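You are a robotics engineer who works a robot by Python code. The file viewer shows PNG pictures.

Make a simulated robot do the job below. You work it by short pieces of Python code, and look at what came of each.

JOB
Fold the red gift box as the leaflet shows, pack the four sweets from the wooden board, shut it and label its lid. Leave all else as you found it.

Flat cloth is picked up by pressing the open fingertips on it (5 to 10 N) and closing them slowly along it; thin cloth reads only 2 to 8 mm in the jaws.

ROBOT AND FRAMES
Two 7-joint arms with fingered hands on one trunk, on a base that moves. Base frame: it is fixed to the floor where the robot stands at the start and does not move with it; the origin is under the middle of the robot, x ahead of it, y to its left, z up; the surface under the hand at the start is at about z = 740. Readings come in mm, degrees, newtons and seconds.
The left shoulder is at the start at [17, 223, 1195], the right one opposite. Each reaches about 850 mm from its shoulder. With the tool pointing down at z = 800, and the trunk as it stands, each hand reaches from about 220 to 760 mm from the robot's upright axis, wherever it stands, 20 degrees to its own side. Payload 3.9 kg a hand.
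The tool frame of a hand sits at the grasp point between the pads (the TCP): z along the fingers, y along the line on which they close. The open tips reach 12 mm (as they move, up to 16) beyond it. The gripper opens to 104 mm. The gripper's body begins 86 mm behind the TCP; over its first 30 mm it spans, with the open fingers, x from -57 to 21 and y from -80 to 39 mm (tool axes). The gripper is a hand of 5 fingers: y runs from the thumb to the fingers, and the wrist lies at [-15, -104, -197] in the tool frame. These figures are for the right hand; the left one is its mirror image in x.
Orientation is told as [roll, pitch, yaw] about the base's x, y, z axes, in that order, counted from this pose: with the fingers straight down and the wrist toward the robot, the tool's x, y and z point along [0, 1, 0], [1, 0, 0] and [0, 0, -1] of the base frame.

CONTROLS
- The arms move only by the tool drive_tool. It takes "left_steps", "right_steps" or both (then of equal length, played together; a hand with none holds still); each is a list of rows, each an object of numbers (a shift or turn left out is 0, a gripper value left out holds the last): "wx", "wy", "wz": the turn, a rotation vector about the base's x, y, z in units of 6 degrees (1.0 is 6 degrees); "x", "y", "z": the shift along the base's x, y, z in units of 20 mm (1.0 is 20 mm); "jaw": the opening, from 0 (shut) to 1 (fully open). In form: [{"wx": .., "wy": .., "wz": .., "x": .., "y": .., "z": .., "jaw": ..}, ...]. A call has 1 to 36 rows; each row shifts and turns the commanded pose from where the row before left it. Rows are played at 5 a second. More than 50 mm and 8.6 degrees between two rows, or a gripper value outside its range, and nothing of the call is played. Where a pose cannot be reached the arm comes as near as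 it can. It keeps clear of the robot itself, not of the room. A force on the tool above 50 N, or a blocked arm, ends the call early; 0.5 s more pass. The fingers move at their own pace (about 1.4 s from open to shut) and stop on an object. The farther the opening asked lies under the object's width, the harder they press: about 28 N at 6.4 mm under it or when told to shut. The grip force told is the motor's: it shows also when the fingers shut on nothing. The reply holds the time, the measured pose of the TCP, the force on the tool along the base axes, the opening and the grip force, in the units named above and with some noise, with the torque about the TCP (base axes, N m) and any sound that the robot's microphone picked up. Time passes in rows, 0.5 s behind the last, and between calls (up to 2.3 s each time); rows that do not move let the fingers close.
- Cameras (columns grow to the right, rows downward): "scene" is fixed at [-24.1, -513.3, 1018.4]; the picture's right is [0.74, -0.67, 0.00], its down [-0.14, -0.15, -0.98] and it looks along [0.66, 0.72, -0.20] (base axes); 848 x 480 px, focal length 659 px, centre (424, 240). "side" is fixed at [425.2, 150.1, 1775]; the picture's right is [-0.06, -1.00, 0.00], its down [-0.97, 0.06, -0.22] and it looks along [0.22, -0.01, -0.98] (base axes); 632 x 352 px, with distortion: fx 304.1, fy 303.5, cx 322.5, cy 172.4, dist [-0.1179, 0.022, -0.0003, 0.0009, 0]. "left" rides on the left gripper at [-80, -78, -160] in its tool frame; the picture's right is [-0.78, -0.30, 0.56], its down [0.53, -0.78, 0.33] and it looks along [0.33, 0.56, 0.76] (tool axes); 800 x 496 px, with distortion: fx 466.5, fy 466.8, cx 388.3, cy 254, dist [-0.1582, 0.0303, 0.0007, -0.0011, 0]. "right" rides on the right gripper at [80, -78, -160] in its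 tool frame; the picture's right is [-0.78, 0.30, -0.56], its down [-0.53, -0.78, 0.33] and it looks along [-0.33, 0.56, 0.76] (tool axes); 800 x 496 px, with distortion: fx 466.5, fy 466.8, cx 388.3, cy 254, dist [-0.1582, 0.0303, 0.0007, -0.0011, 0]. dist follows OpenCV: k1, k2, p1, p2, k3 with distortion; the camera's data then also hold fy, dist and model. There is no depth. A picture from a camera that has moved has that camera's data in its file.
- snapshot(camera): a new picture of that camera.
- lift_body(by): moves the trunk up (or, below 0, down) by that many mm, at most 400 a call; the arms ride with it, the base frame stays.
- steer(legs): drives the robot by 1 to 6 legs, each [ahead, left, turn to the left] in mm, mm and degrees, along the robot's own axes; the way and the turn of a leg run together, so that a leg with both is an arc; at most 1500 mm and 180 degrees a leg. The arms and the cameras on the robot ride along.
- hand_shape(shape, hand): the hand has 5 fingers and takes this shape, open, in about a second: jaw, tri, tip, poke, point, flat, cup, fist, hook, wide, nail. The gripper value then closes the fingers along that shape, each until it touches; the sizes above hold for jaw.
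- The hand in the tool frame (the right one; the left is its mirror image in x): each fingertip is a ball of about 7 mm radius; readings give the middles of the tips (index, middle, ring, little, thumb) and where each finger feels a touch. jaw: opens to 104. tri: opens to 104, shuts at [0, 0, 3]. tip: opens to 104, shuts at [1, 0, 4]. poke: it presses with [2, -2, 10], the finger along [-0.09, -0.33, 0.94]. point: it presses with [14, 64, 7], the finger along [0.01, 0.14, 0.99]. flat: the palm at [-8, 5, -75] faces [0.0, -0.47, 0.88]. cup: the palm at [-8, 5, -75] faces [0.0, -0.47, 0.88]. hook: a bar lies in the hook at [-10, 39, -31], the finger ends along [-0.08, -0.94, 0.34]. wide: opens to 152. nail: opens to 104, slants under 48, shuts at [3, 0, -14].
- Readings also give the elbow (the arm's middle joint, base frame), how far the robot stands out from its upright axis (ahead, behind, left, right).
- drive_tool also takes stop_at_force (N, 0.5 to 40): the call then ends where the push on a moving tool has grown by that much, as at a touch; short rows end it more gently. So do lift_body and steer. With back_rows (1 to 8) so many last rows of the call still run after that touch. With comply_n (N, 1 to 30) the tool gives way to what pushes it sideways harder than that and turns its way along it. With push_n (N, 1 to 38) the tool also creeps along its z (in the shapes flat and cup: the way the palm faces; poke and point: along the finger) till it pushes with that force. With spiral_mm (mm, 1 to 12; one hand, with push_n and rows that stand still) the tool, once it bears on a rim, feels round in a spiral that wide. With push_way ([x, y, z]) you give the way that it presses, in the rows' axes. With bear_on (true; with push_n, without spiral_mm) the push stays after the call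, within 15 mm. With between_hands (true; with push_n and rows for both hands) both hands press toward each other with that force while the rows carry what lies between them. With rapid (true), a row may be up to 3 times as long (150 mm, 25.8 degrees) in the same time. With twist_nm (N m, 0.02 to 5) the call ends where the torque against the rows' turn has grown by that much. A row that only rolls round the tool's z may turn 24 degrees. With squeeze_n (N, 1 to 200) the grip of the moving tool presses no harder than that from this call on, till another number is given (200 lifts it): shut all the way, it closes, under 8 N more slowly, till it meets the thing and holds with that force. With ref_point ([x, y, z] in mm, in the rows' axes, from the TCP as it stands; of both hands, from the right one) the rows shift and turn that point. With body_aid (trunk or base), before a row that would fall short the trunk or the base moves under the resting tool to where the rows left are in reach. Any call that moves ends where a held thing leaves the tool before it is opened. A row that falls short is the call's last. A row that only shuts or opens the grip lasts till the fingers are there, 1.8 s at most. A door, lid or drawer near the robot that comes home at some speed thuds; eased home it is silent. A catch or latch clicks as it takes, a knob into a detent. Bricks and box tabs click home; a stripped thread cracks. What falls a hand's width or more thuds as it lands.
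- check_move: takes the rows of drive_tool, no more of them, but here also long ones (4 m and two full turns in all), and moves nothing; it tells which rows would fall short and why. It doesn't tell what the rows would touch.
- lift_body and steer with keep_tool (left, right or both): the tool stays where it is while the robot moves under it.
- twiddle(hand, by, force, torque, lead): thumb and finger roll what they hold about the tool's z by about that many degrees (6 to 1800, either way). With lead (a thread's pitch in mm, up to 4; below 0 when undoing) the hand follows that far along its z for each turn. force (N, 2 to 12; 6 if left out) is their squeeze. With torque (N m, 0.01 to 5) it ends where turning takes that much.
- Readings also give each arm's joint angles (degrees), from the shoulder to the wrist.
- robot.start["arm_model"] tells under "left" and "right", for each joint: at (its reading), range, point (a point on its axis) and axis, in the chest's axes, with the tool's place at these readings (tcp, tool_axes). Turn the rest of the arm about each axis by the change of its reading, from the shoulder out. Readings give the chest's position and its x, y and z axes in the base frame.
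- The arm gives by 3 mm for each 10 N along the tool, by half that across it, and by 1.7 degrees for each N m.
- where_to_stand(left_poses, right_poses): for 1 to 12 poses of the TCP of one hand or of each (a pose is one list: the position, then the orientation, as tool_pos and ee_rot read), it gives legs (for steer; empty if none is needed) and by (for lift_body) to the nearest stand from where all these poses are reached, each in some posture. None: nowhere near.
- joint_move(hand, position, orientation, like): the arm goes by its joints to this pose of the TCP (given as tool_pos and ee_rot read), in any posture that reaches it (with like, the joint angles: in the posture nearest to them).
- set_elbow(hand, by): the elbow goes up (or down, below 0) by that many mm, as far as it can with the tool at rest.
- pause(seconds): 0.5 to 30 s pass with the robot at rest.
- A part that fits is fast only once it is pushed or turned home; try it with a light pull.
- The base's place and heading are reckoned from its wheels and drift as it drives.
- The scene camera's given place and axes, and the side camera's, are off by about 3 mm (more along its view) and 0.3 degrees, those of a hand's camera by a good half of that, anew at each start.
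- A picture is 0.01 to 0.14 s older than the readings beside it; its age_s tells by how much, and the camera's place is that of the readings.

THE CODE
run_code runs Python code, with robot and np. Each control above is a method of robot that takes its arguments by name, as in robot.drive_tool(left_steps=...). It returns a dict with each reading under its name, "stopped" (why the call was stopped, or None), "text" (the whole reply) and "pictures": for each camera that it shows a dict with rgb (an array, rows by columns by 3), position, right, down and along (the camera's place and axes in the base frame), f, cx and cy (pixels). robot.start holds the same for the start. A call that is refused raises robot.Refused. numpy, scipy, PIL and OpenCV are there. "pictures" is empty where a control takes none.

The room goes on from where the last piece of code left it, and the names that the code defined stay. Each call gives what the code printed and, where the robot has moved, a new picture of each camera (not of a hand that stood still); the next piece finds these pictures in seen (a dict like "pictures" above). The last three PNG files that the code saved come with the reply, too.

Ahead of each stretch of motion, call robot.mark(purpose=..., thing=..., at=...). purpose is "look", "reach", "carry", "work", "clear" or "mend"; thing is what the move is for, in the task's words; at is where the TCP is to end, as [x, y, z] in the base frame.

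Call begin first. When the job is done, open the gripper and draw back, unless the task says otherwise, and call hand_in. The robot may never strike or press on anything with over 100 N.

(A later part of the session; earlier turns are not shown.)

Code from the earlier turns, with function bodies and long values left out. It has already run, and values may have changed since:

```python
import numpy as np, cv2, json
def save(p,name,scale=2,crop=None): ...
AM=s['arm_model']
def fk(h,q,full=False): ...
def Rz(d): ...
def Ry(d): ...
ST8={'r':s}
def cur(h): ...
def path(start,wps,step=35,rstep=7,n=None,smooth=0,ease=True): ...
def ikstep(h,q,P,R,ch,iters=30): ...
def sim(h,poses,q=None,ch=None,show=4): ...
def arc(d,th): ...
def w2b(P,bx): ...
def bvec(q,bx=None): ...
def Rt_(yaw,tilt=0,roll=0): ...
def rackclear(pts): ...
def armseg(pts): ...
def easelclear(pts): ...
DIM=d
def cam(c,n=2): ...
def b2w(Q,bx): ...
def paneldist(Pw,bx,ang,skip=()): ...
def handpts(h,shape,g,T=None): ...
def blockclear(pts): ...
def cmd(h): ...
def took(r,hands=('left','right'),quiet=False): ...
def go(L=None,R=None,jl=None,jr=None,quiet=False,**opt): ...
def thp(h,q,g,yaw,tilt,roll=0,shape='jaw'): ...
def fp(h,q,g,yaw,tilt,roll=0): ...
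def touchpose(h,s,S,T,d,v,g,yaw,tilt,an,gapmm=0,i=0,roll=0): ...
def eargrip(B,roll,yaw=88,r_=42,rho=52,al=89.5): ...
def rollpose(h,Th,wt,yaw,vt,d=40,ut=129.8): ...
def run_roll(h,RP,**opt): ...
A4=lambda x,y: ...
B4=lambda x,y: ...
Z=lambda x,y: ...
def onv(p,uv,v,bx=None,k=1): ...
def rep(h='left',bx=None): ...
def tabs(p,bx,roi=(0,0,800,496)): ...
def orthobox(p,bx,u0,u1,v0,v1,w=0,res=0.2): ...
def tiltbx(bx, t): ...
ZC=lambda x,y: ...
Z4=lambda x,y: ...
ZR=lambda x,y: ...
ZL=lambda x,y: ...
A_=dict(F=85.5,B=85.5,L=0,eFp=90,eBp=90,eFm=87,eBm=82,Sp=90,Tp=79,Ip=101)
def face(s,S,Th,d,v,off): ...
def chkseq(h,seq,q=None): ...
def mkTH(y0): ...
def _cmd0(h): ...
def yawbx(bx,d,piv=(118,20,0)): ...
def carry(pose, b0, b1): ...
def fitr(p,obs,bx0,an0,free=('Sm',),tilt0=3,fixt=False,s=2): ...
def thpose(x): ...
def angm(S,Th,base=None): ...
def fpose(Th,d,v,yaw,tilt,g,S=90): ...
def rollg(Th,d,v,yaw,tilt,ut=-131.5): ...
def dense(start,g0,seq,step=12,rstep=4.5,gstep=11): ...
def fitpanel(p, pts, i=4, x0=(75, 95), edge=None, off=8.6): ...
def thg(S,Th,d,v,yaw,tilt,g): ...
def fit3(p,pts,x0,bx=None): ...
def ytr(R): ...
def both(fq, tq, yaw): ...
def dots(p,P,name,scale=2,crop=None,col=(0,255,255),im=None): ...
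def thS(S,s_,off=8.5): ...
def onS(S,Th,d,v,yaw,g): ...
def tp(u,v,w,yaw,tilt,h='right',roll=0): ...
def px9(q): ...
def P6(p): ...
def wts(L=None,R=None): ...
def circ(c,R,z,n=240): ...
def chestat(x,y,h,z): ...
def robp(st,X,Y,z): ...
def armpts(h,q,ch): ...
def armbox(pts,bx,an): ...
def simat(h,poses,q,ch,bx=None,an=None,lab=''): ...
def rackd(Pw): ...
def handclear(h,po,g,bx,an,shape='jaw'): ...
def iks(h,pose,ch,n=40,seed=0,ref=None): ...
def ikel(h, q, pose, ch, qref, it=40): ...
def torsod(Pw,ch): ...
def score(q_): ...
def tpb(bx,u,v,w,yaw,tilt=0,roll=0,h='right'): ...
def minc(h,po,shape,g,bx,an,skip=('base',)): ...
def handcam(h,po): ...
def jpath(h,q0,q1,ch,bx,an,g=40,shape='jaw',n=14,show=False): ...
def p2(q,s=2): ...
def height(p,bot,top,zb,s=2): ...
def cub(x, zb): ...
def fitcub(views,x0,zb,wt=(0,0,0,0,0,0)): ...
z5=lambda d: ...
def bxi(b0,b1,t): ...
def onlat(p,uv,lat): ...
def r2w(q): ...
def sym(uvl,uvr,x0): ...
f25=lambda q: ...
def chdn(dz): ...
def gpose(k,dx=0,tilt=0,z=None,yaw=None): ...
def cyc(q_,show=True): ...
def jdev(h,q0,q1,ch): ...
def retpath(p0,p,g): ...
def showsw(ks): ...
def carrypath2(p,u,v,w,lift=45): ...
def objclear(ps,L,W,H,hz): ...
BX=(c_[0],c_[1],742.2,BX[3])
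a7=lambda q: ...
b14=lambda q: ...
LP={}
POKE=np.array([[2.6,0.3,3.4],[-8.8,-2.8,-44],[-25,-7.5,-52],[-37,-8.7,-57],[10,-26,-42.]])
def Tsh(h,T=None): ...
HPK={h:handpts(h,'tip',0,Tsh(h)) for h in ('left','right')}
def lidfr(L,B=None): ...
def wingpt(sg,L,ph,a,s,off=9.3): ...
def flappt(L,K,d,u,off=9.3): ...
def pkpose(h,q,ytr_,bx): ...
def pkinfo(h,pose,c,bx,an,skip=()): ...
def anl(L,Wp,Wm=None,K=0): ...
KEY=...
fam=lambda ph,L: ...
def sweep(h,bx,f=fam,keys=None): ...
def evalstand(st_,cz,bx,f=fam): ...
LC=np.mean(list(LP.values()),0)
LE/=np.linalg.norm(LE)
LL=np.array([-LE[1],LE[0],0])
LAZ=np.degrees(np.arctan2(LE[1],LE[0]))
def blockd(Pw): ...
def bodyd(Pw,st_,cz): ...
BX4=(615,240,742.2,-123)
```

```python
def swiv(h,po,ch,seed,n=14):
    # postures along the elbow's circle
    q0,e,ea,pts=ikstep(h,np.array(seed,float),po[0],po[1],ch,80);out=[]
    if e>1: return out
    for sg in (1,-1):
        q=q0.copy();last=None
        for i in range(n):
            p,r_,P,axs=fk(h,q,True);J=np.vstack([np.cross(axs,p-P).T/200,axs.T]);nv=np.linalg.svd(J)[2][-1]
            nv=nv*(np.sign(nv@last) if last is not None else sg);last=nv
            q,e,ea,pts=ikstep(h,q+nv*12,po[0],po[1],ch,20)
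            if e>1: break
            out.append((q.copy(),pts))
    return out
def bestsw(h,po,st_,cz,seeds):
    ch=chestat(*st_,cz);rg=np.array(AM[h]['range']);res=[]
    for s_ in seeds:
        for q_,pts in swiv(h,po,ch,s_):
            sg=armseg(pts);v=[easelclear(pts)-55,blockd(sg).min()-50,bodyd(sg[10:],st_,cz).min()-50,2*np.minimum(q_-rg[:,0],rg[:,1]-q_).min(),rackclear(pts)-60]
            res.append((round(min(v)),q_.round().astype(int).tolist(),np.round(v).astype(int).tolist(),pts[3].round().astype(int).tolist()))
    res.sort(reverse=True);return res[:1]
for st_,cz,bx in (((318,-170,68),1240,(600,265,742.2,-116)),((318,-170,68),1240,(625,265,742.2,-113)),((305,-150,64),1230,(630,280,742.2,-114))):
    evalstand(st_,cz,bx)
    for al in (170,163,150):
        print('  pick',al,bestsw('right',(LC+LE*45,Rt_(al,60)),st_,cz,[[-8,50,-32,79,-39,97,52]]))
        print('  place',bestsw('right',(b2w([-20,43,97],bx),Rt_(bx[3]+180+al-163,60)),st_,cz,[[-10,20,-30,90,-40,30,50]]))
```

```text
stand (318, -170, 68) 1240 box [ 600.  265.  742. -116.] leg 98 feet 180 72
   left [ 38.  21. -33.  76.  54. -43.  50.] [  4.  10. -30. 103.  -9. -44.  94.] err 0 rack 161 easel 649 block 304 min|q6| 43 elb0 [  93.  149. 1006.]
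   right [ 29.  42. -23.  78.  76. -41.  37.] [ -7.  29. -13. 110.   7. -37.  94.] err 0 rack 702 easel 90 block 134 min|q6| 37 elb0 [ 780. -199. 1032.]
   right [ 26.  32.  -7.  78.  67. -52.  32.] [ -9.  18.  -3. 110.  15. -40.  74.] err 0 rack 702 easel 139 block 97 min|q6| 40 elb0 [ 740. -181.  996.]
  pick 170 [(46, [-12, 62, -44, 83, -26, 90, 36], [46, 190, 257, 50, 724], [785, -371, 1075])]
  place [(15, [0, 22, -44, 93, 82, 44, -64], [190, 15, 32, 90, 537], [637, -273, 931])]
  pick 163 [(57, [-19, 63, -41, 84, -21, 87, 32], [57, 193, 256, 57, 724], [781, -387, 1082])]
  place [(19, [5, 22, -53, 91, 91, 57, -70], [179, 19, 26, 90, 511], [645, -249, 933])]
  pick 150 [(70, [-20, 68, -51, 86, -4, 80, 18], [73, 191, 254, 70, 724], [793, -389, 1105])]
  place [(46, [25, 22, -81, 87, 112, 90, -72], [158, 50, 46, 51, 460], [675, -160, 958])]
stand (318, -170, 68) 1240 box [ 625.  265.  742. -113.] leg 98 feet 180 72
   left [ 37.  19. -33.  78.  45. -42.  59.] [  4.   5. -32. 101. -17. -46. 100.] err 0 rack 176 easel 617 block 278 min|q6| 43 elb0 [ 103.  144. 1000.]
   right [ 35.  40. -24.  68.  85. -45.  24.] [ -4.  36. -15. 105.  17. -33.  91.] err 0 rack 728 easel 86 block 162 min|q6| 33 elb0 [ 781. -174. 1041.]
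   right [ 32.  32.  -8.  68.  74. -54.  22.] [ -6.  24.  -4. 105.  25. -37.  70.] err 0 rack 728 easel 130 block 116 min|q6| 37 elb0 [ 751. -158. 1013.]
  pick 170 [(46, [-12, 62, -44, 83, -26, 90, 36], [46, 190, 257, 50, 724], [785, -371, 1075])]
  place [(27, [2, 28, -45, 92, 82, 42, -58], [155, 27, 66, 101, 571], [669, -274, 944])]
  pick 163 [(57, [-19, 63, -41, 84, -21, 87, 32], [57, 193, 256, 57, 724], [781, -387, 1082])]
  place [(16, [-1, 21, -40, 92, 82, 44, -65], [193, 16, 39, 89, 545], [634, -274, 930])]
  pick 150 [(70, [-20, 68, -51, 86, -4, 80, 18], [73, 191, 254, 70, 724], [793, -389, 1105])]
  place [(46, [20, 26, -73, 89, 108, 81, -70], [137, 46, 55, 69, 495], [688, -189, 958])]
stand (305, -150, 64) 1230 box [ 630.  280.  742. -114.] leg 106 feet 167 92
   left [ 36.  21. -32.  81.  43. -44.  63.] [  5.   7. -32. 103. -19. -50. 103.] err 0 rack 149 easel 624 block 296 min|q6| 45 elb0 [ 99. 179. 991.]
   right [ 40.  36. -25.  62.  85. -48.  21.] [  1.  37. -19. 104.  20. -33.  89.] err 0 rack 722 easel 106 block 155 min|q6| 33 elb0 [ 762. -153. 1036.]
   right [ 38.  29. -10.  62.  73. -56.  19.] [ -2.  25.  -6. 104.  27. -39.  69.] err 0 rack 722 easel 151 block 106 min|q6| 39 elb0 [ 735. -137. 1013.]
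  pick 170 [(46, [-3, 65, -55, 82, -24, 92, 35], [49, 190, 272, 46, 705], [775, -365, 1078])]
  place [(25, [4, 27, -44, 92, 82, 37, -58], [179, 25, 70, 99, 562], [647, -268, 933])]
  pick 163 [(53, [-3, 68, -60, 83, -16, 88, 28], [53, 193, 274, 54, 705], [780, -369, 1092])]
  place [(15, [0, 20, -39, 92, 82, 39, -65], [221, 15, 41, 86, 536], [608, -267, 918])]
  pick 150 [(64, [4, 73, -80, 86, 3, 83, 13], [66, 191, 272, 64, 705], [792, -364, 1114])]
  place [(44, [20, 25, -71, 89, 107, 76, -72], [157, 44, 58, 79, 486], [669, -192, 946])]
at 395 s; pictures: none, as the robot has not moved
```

View /workdir/runs/start0/leaf.png

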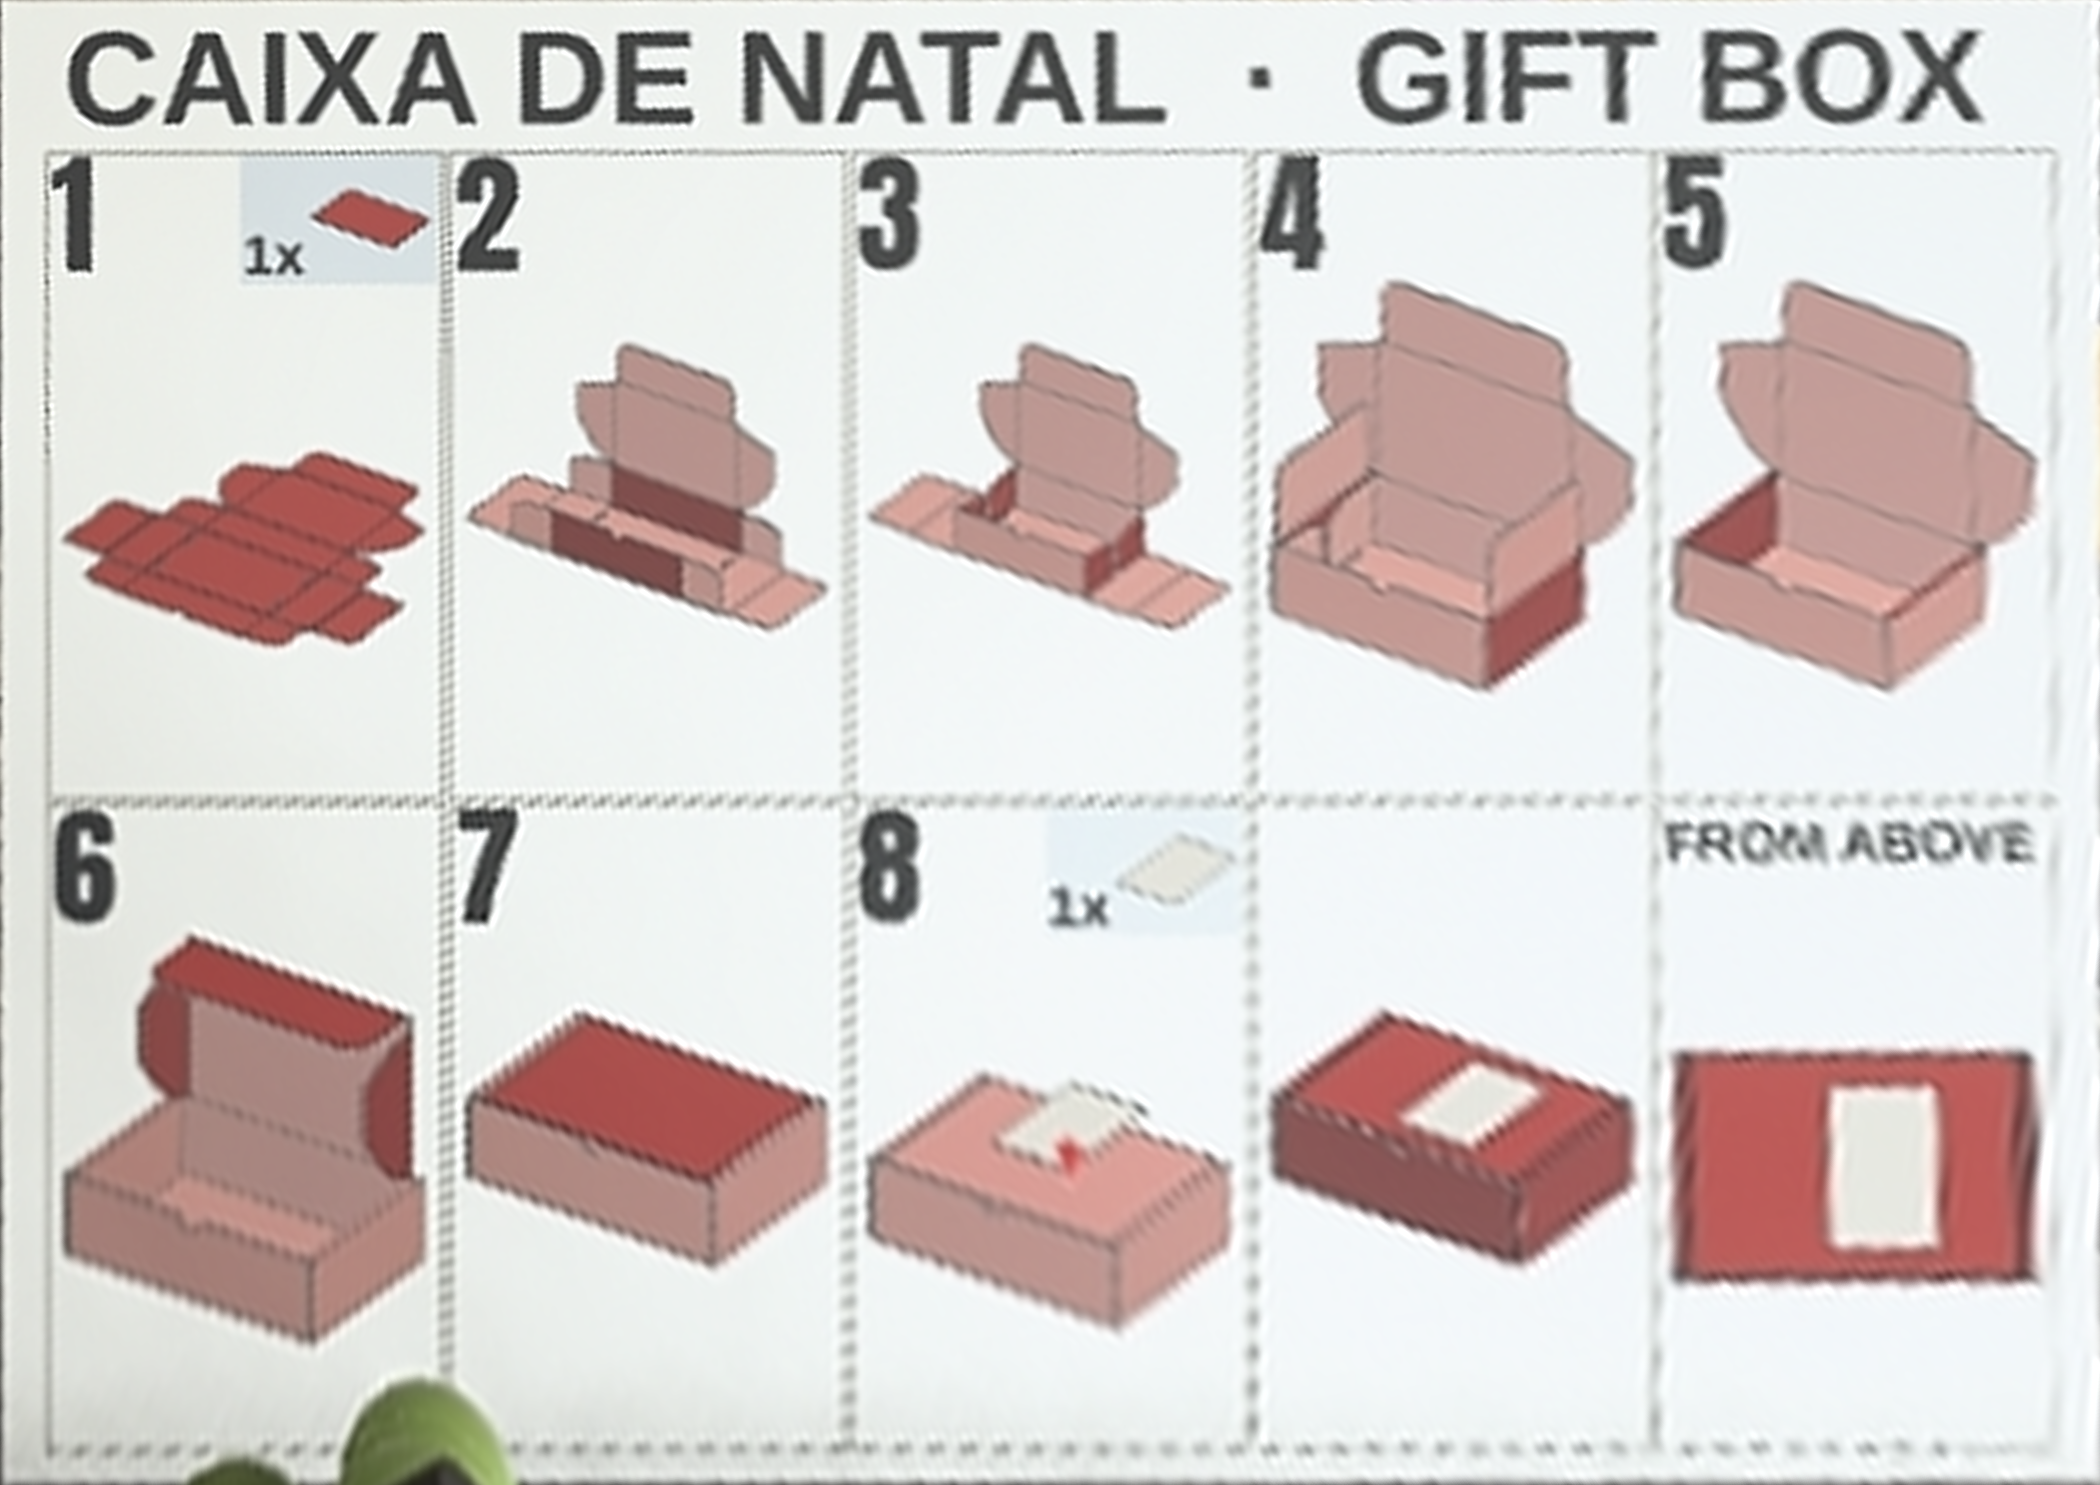

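```python
PS={c:cam(c) for c in ('scene','side','right','left')}
save(PS['scene'],'a.png',2);save(PS['side'],'b.png',3);save(PS['right'],'c.png',2)
print(ST8['r']['text'])
```

```text
time: 395.4
left_tool_pos: [322.3, 396.5, 969.7]
left_ee_rot: [-79.2, -42.0, 109.6]
left_wrist_force: [-0.5, -0.2, 0.0]
left_moment: [-0.02, 0.01, 0.0]
left_finger_gap: 36.9
left_finger_force: 0.1
left_shape: wide
left_fingertips: [[-6.3, 26.5, 3.9], [10.1, 26.1, 3.4], [27.4, 26.4, 0.3], [42.6, 27.8, -12.7], [-1.2, -26.7, 2.7]]
left_joint angles: [-20.3, 8.6, -30.6, 132.2, -88.1, -4.6, 131.5]
left_elbow: [-24.9, 24.1, 841.5]
right_tool_pos: [657.2, 346.4, 767.2]
right_ee_rot: [-0.1, -1.6, 86.7]
right_wrist_force: [-0.2, 0.0, -0.8]
right_moment: [-0.02, 0.01, 0.01]
right_finger_gap: 30.4
right_finger_force: 9.8
right_shape: tri
right_fingertips: [[9.3, 22.2, 4.2], [-8.6, 20.5, 3.2], [-25.2, -3.7, -64.4], [-37.2, -5.2, -70.8], [0.2, -25.2, 3.1]]
right_touch: [[9.1, 16.2, 4.4], [-8.5, 15.8, 2.9], -, -, [0.9, -20.1, 2.7]]
right_joint angles: [15.8, 85.1, -50.7, 124.8, 23.0, -37.1, 63.4]
right_elbow: [797.4, 9.1, 1110.5]
right joints allow a turn about the tool's z of: [120.0, -10.0]
trunk travel left (down, up): [-266.0, 125.0]
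robot x, y, heading: [248.5, 61.9, 79.4]
stands out: [416.0, 387.0, 332.0, 619.0]
chest position: [247.5, 45.1, 1151.4]
chest axes: [[0.1807, 0.9819, -0.057], [-0.9835, 0.1811, 0.0016], [0.0119, 0.0558, 0.9984]]
stops so far: 2, the hardest at 54 N
at 395 s; pictures: a.png, b.png, c.png
```

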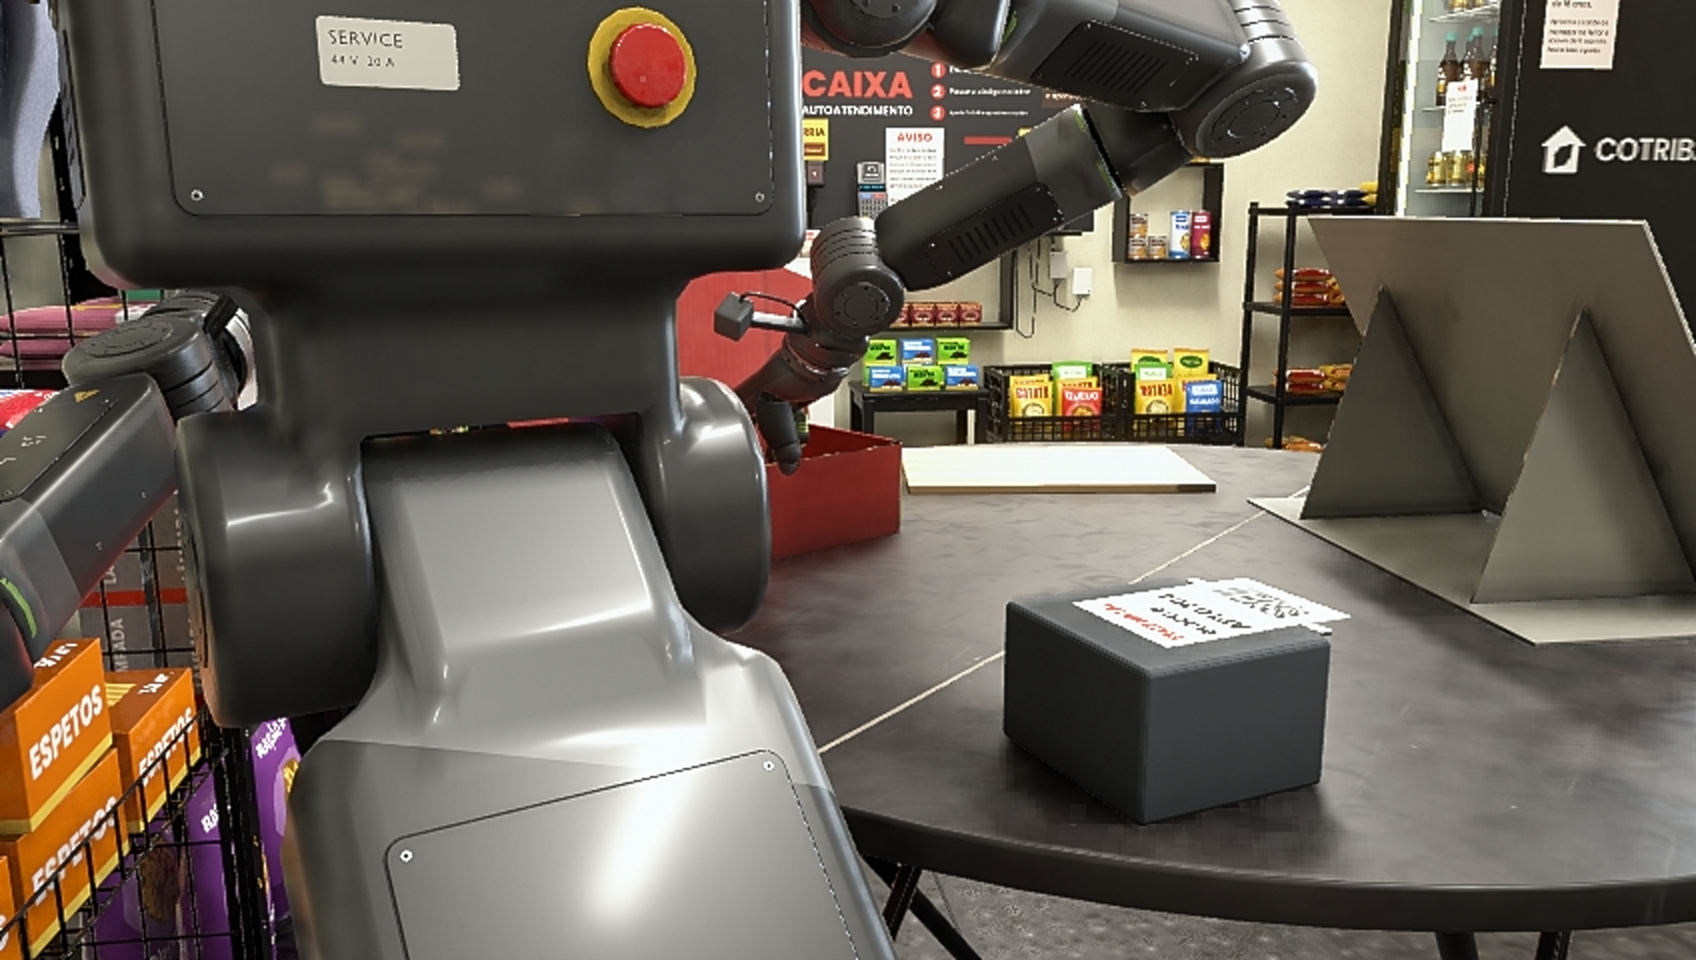

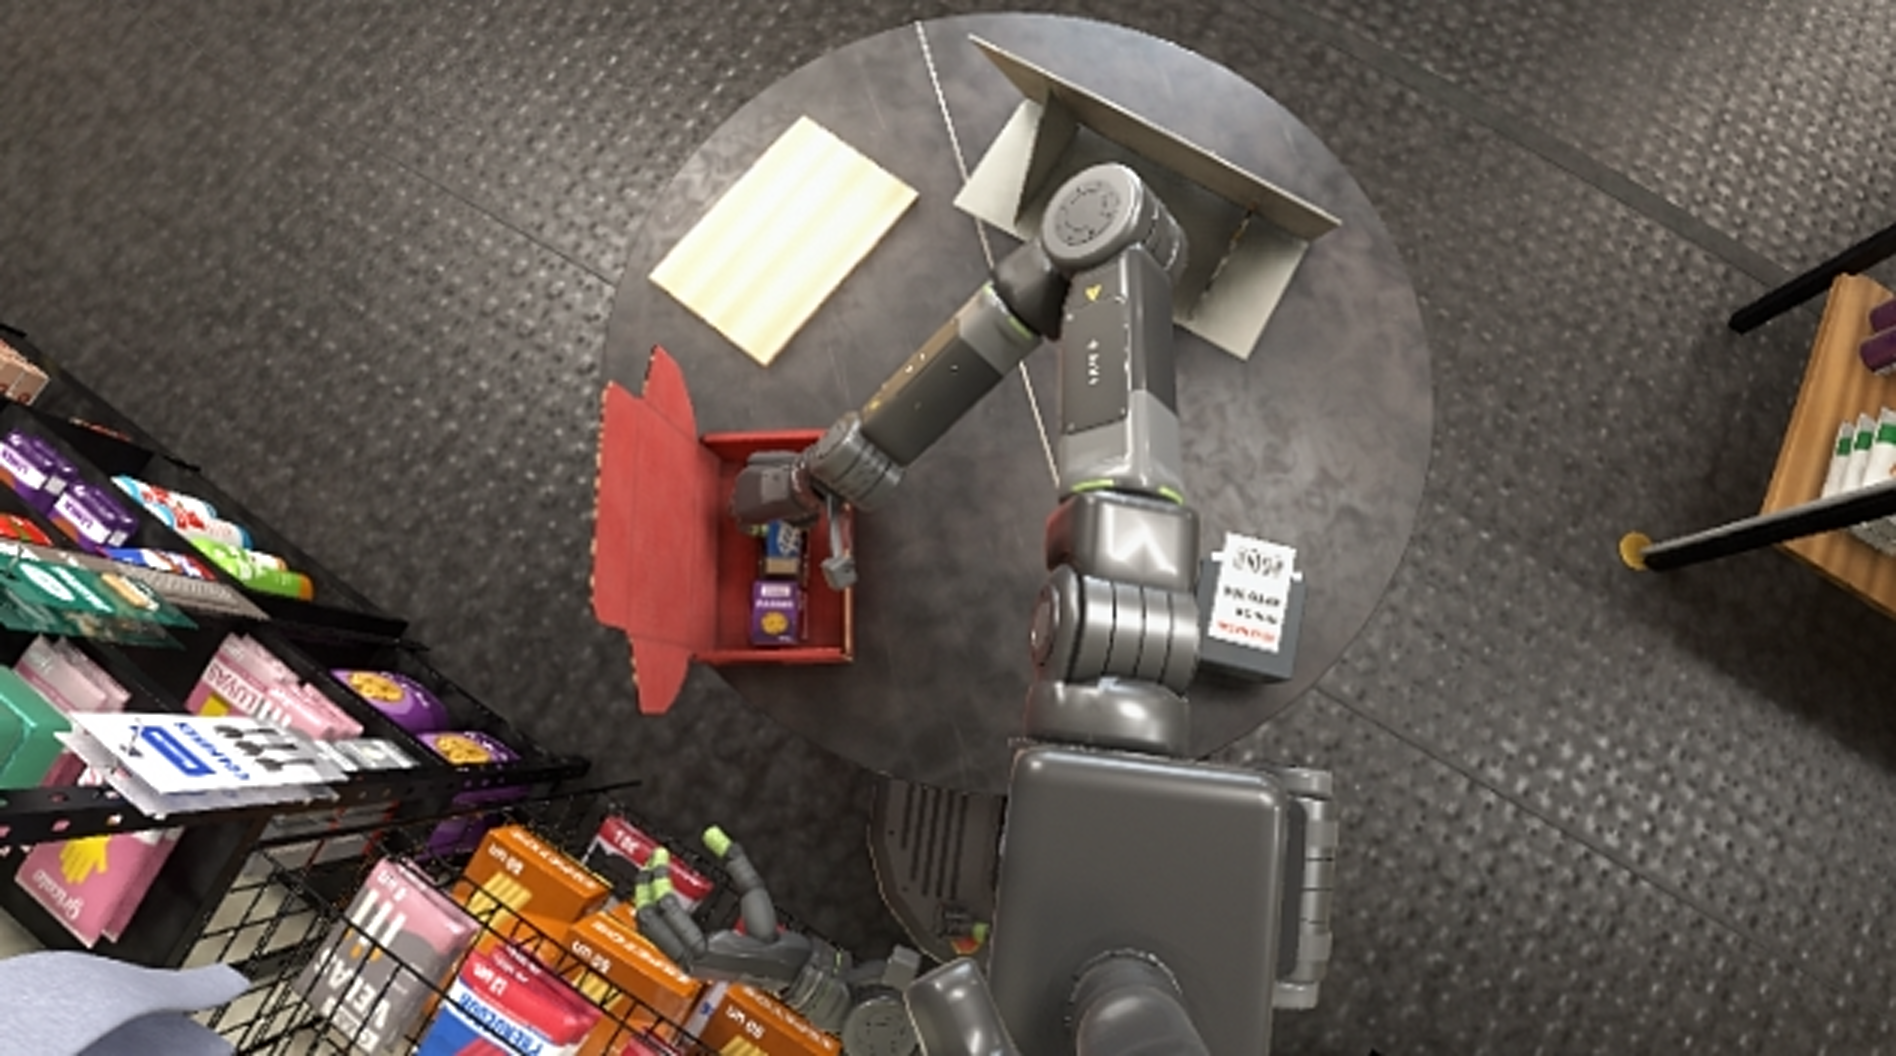

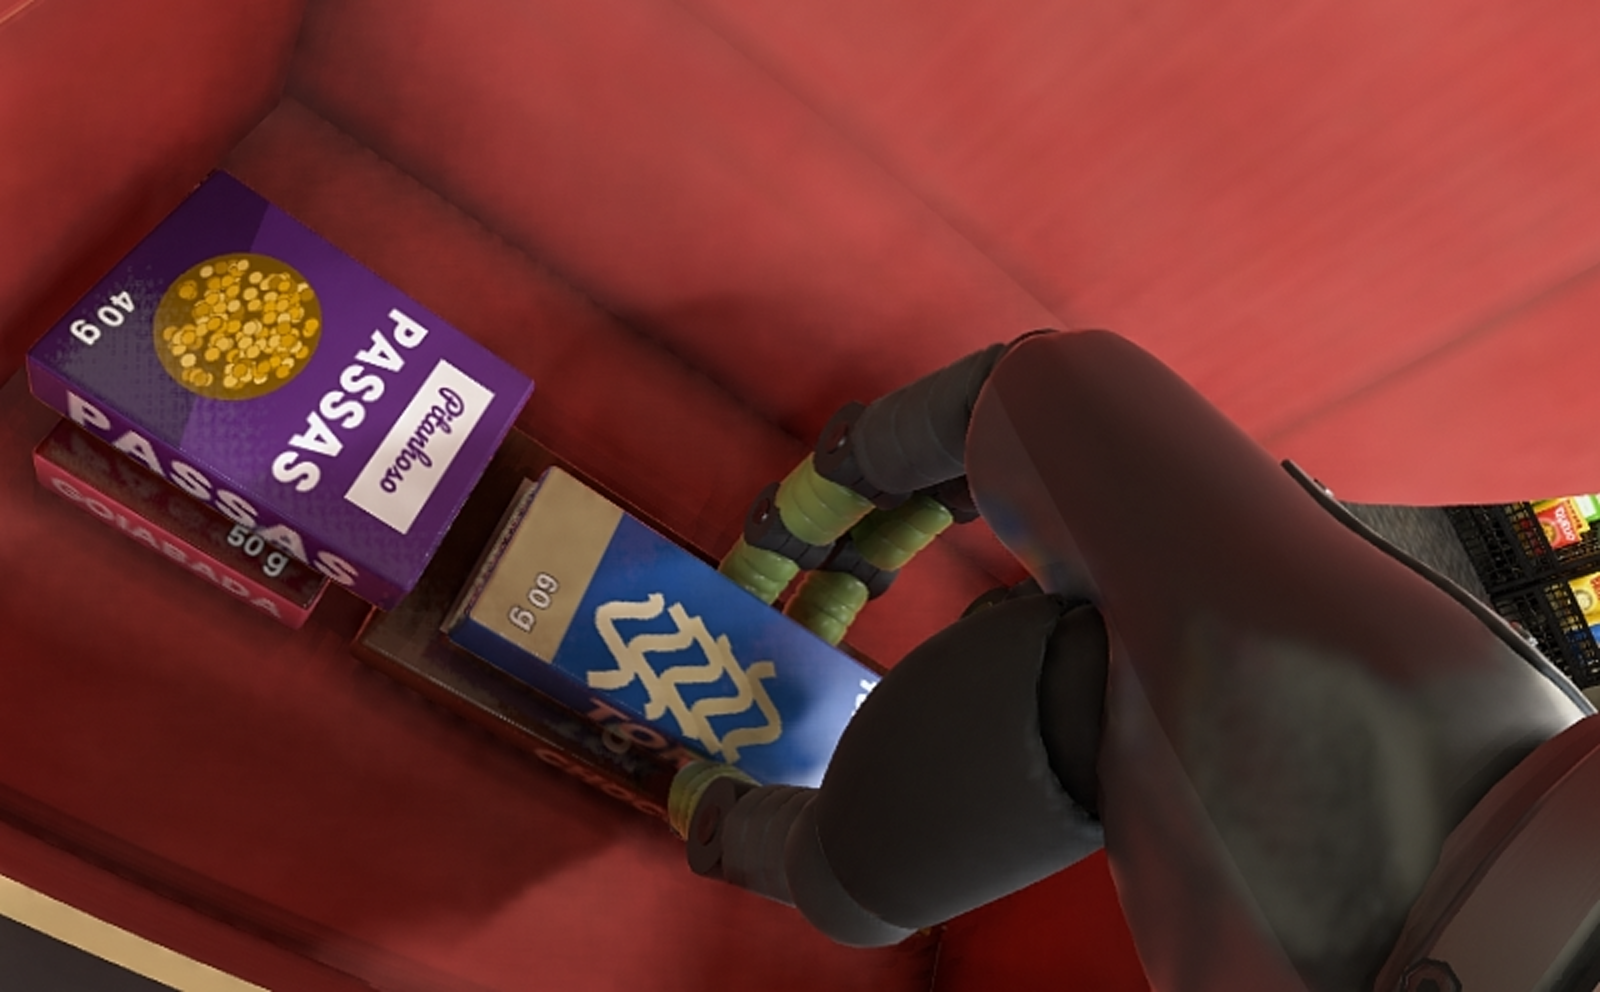

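```python
P0,R0c=cmd('right')
robot.mark(purpose='carry',thing='blue sweet into the box',at=(P0+[0,0,-3.5]).round().tolist())
r=go(R=[(P0+[0,0,-k],R0c) for k in (1.5,2.5,3.5)],stop_at_force=2.5,quiet=True)
print(r['stopped'],r['right_wrist_force'],r['right_tool_pos'],r['right_finger_gap']);rep('right')
```

```text
stopped in row 3 (right hand): the force on the tool changed by as much as was asked; the commanded pose now lies on the row's line, as far along as the tool got [-0.2, 0.6, -1.0] [656.9, 346.6, 766.8] 30.6
left F [0.27 0.52 0.6 ] M [ 0.03 -0.04  0.01] tcp [300.1 -29.2 227.4]
right F [ 0.24 -0.59 -1.  ] M [ 0.01 -0.01  0.02] tcp [-36.8   0.2  24.6]
 y [ 22.2  21.3  -3.7  -5.2 -25.2] tips [[-27.5, -22.1, 21.0], [-46.0, -21.2, 22.2], [-62.0, 5.6, 88.9], [-73.9, 7.2, 95.3], [-36.7, 25.3, 20.8]]
 touch [[9.8, 15.3, 4.2], [-8.8, 15.8, 3.1], None, None, [1.0, -19.7, 2.9]]
at 397 s; pictures: scene, side
```

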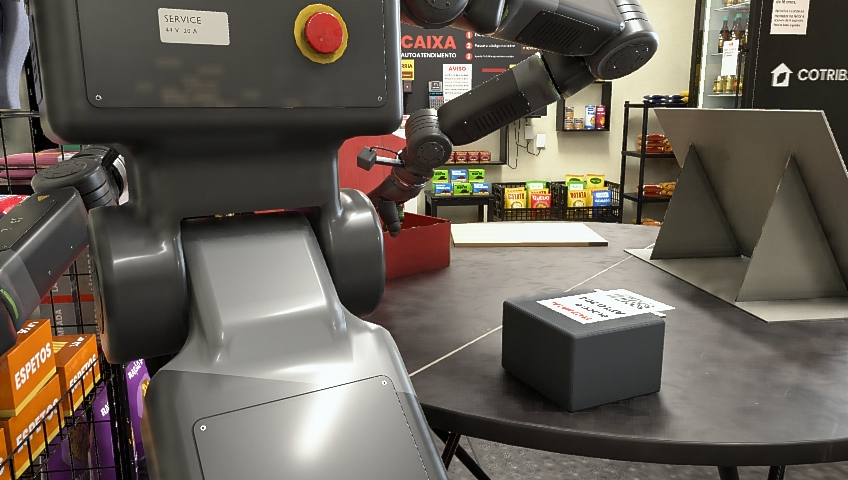

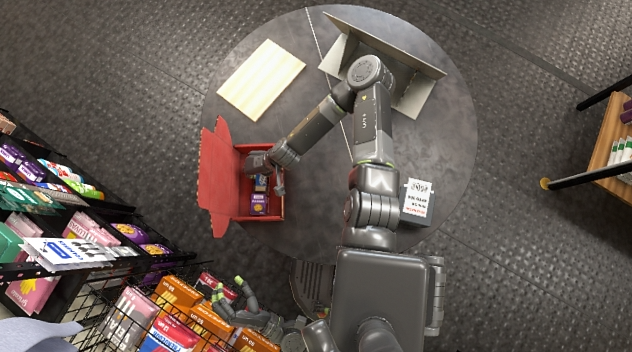

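```python
r=ST8['r']
def steersim(h,q,pose,B0,B1,cz,n=12,keep=True):
    out=[];th=B1[2]-B0[2]
    d=(Rz(-B0[2])@np.r_[np.array(B1[:2])-B0[:2],0])[:2];leg=arc(d,th)
    for t in np.linspace(0,1,n):
        a=np.radians(th*t)
        if abs(a)>1e-6: dd=(Rz(np.degrees(a)/2)@np.r_[leg*t,0])[:2]*np.sin(a/2)/(a/2)
        else: dd=leg*t
        st_=(*(np.array(B0[:2])+(Rz(B0[2])@np.r_[dd,0])[:2]),B0[2]+th*t);ch=chestat(*st_,cz)
        if keep: q,e,ea,pts=ikstep(h,q,pose[0],pose[1],ch)
        else: pts,pose=armpts(h,q,ch);e=0
        out.append((q,e,pts,st_,pose))
    return out,leg,th
q0=np.array(r['right_joint angles']);ql=np.array(r['left_joint angles']);B0=np.array([248.5,61.9,79.4])
P0,Rc=cur('right');hov=(P0+[0,0,88],Rc)
for st_,cz,bx in (((318,-170,68),1240,(625,265,742.2,-113)),((305,-150,64),1230,(630,280,742.2,-114)),((315,-173,56),1240,(615,240,742.2,-123))):
    o,leg,th=steersim('right',q0,hov,B0,st_,cz)
    print(st_,'leg',leg.round(),th,'err',round(max(x[1] for x in o),1),'easel',round(min(easelclear(x[2]) for x in o)),'q',o[-1][0].round(),'max q2',round(max(x[0][1] for x in o)),'elb',o[-1][2][3].round())
    print('  feet',[round(min(np.hypot(x[3][0]-f[0],x[3][1]-f[1])-270 for x in o)) for f in ((478,251),(636,-296))],'legcorner',round(min(np.hypot(*(robp(x[3],-117,-103,0)[:2]-[851,62]))-515 for x in o)))
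    ol,_,_=steersim('left',ql,None,B0,st_,cz,keep=False)
    print('  left rack',round(min(rackclear(x[2]) for x in ol)),'end tcp',ol[-1][4][0].round(),'hand rack/box',np.min([handclear('left',x[4],37,BX,A_) for x in ol],0))
    pin=tpb(BX,-35,84,62,0);ps=path(hov,[tpb(BX,-35,84,104,0),pin])+[carry(pin,BX,bxi(BX,bx,t)) for t in np.linspace(0.1,1,10)]
    simat('right',ps,o[-1][0],chestat(*st_,cz),BX,A_)
    evalstand(st_,cz,bx)
```

```text
(318, -170, 68) leg [-203. -132.] -11.400000000000006 err 0.0 easel 192 q [ 52.  24. -59.  71.  39. -54.  24.] max q2 82 elb [ 732.  -59. 1060.]
  feet [27, 72] legcorner 25
  left rack 148 end tcp [ 455.  139. 1080.] hand rack/box [106 171]
 right err 0.0 0.0 rack 577 easel 125 block 186 box (209, 'F') q [ 28.  37. -57. 108.  11. -72.  61.] elb [ 752. -189. 1005.]
stand (318, -170, 68) 1240 box [ 625.  265.  742. -113.] leg 98 feet 180 72
   left [ 37.  19. -33.  78.  45. -42.  59.] [  4.   5. -32. 101. -17. -46. 100.] err 0 rack 176 easel 617 block 278 min|q6| 43 elb0 [ 103.  144. 1000.]
   right [ 35.  40. -24.  68.  85. -45.  24.] [ -4.  36. -15. 105.  17. -33.  91.] err 0 rack 728 easel 86 block 162 min|q6| 33 elb0 [ 781. -174. 1041.]
   right [ 32.  32.  -8.  68.  74. -54.  22.] [ -6.  24.  -4. 105.  25. -37.  70.] err 0 rack 728 easel 130 block 116 min|q6| 37 elb0 [ 751. -158. 1013.]
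(305, -150, 64) leg [-184. -121.] -15.400000000000006 err 0.0 easel 191 q [ 53.  23. -59.  72.  41. -55.  21.] max q2 83 elb [ 722.  -62. 1052.]
  feet [27, 92] legcorner 25
  left rack 148 end tcp [ 463.  149. 1070.] hand rack/box [105 164]
 right err 0.0 0.0 rack 577 easel 143 block 181 box (209, 'F') q [ 30.  35. -57. 107.  14. -72.  57.] elb [ 735. -184.  996.]
stand (305, -150, 64) 1230 box [ 630.  280.  742. -114.] leg 106 feet 167 92
   left [ 36.  21. -32.  81.  43. -44.  63.] [  5.   7. -32. 103. -19. -50. 103.] err 0 rack 149 easel 624 block 296 min|q6| 45 elb0 [ 99. 179. 991.]
   right [ 40.  36. -25.  62.  85. -48.  21.] [  1.  37. -19. 104.  20. -33.  89.] err 0 rack 722 easel 106 block 155 min|q6| 33 elb0 [ 762. -153. 1036.]
   right [ 38.  29. -10.  62.  73. -56.  19.] [ -2.  25.  -6. 104.  27. -39.  69.] err 0 rack 722 easel 151 block 106 min|q6| 39 elb0 [ 735. -137. 1013.]
(315, -173, 56) leg [-193. -152.] -23.400000000000006 err 0.0 easel 194 q [ 58.   6. -63.  53.  44. -49.  12.] max q2 82 elb [ 679.  -66. 1075.]
  feet [27, 74] legcorner 25
  left rack 148 end tcp [ 513.  101. 1080.] hand rack/box [106 169]
 right err 0.0 0.0 rack 577 easel 167 block 159 box (209, 'F') q [ 30.  23. -62. 103.   5. -80.  63.] elb [ 689. -216.  978.]
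stand (315, -173, 56) 1240 box [ 615.  240.  742. -123.] leg 132 feet 184 74
   left [ 32.  31. -29.  82.  59. -42.  50.] [ -2.  17. -23. 108.  -6. -43.  96.] err 0 rack 139 easel 645 block 316 min|q6| 42 elb0 [  96.  188. 1010.]
   right [ 34.  33. -27.  77.  68. -43.  40.] [ -1.  23. -21. 108.   3. -40.  92.] err 0 rack 712 easel 112 block 113 min|q6| 40 elb0 [ 744. -245. 1018.]
   right [ 30.  24. -13.  77.  60. -52.  34.] [ -5.  12. -11. 108.   9. -42.  74.] err 0 rack 712 easel 147 block 94 min|q6| 42 elb0 [ 708. -223.  989.]
at 397 s; pictures: none, as the robot has not moved
```

```python
P0,R0c=cur('right')
robot.mark(purpose='carry',thing='blue sweet into the box',at=(P0+[0,0,-2.5]).round().tolist())
p=(P0+[0,0,-2.5],R0c)
r=go(R=[p,p,p,p],jr=[None,None,40/104,46/104],quiet=True)
print(r['stopped'],r['right_wrist_force'],r['right_tool_pos'],r['right_finger_gap']);rep('right')
save(cam('right'),'c.png',2)
```

```text
None [1.0, 0.4, 0.0] [656.2, 346.6, 763.2] 48.7
left F [-0.12  0.39 -0.3 ] M [ 0.    0.   -0.01] tcp [300.1 -29.2 227.4]
right F [-0.97 -0.46  0.  ] M [ 0.02  0.   -0.01] tcp [-36.1   0.2  21. ]
 y [ 30.8  31.9  -6.1  -8.7 -32.1] tips [[-27.4, -30.6, 17.7], [-45.4, -31.8, 18.0], [-61.7, 7.8, 78.0], [-73.4, 10.6, 84.5], [-36.4, 32.2, 17.4]]
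 touch [None, None, None, None, [-0.7, -27.2, 8.9]]
at 399 s; pictures: scene, right, side, c.png
```

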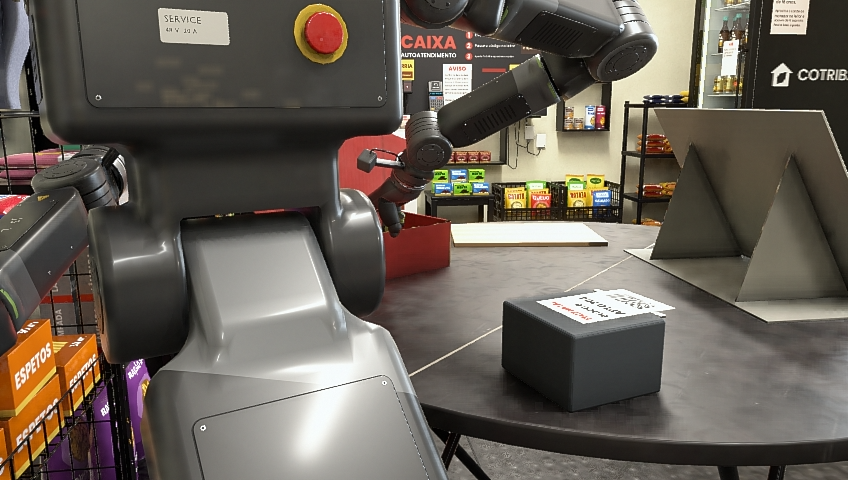

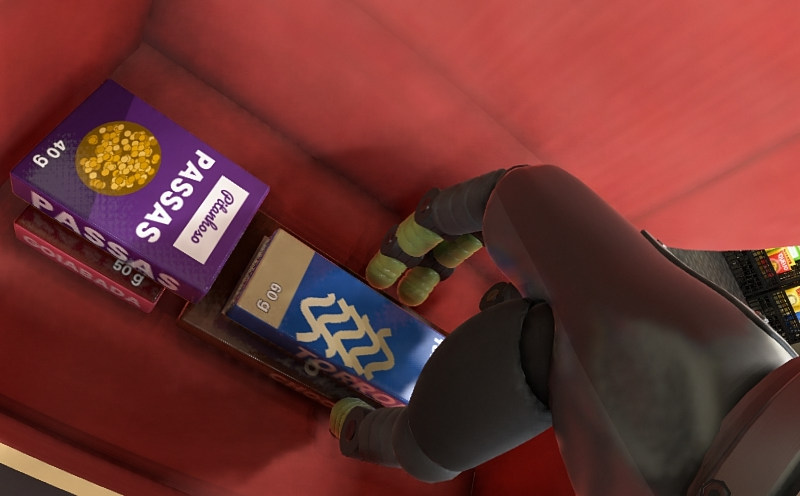

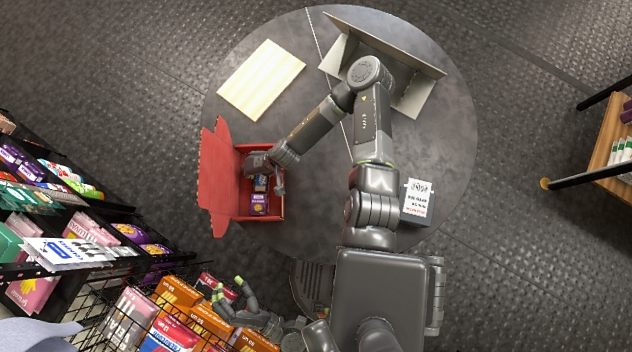

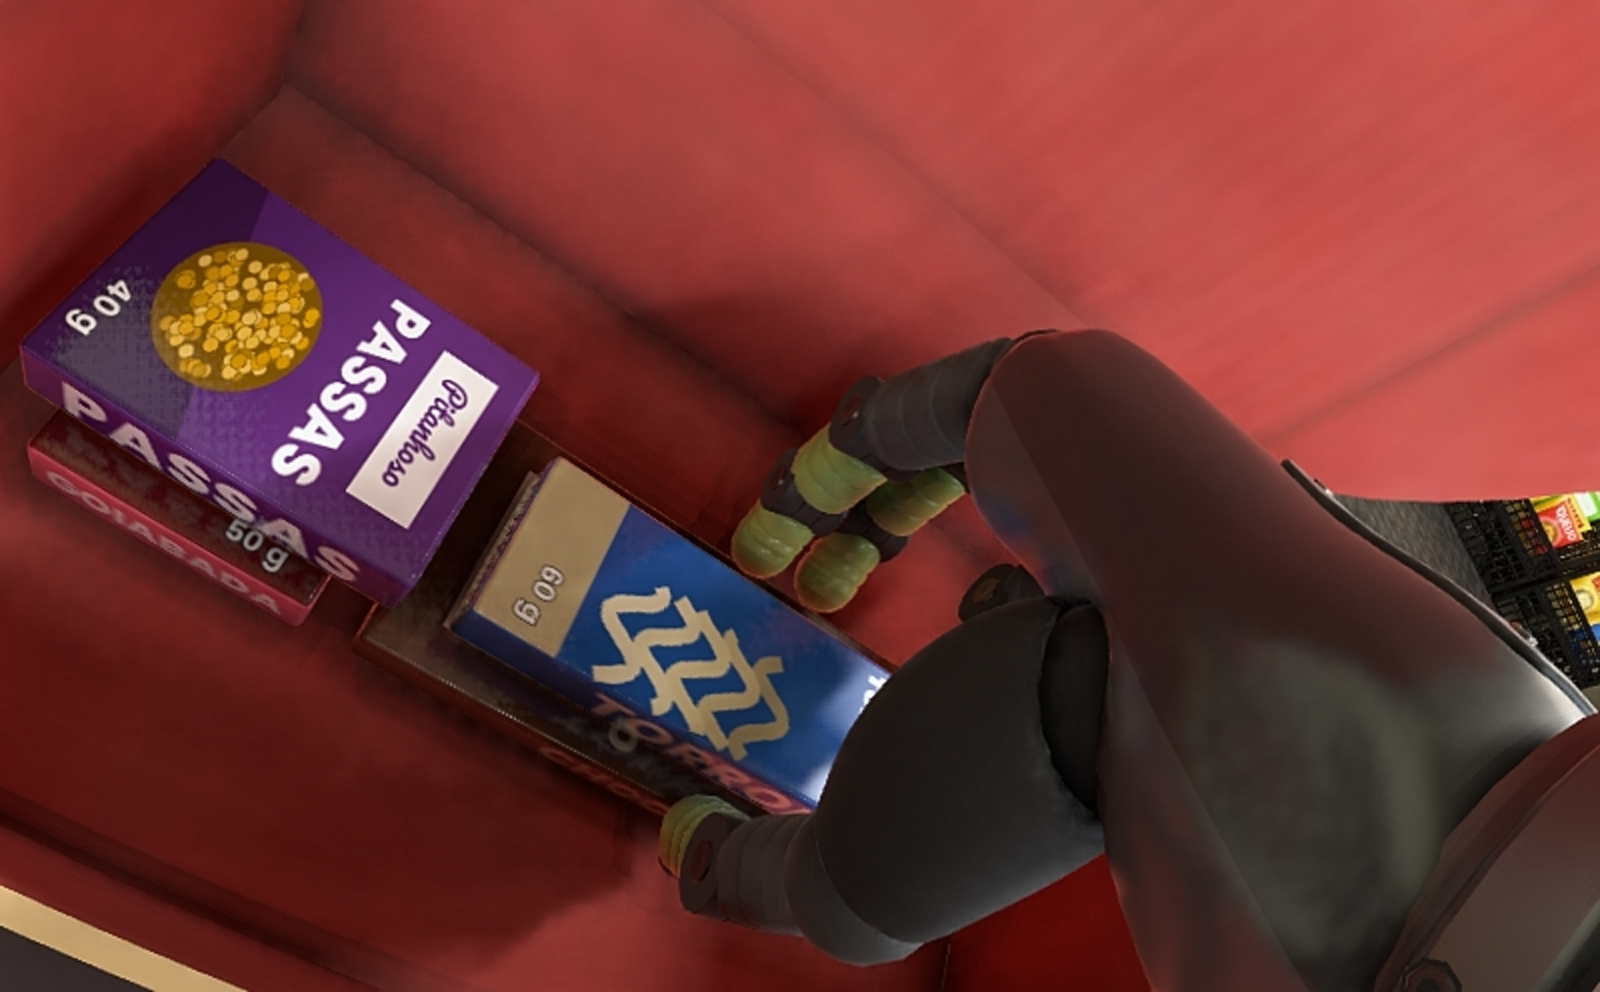

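```python
P0,_=cur('right')
robot.mark(purpose='clear',thing='blue sweet',at=(P0+[0,0,88]).round().tolist())
r=robot.lift_body(by=88);took(r)
```

```text
t 399.6 stopped the held thing left the tool; the commanded pose is now the measured one
  left [321.3, 396.8, 981.7] [-79.3, -42.1, 109.6] F [-0.2, -0.4, -0.3] gap 36.9 gf 0.1 q [-22.0, 6.0, -29.0, 132.0, -72.0, -2.0, 115.0]
  right [657.0, 347.8, 777.4] [-0.2, -1.6, 86.7] F [-0.2, 0.0, -0.7] gap 44.4 gf 0.0 q [13.0, 84.0, -47.0, 124.0, 24.0, -38.0, 62.0]
  > stops so far: 2, the hardest at 54 N
  > stopped: the held thing left the tool; the commanded pose is now the measured one
at 400 s; pictures: scene, right, left, side
```

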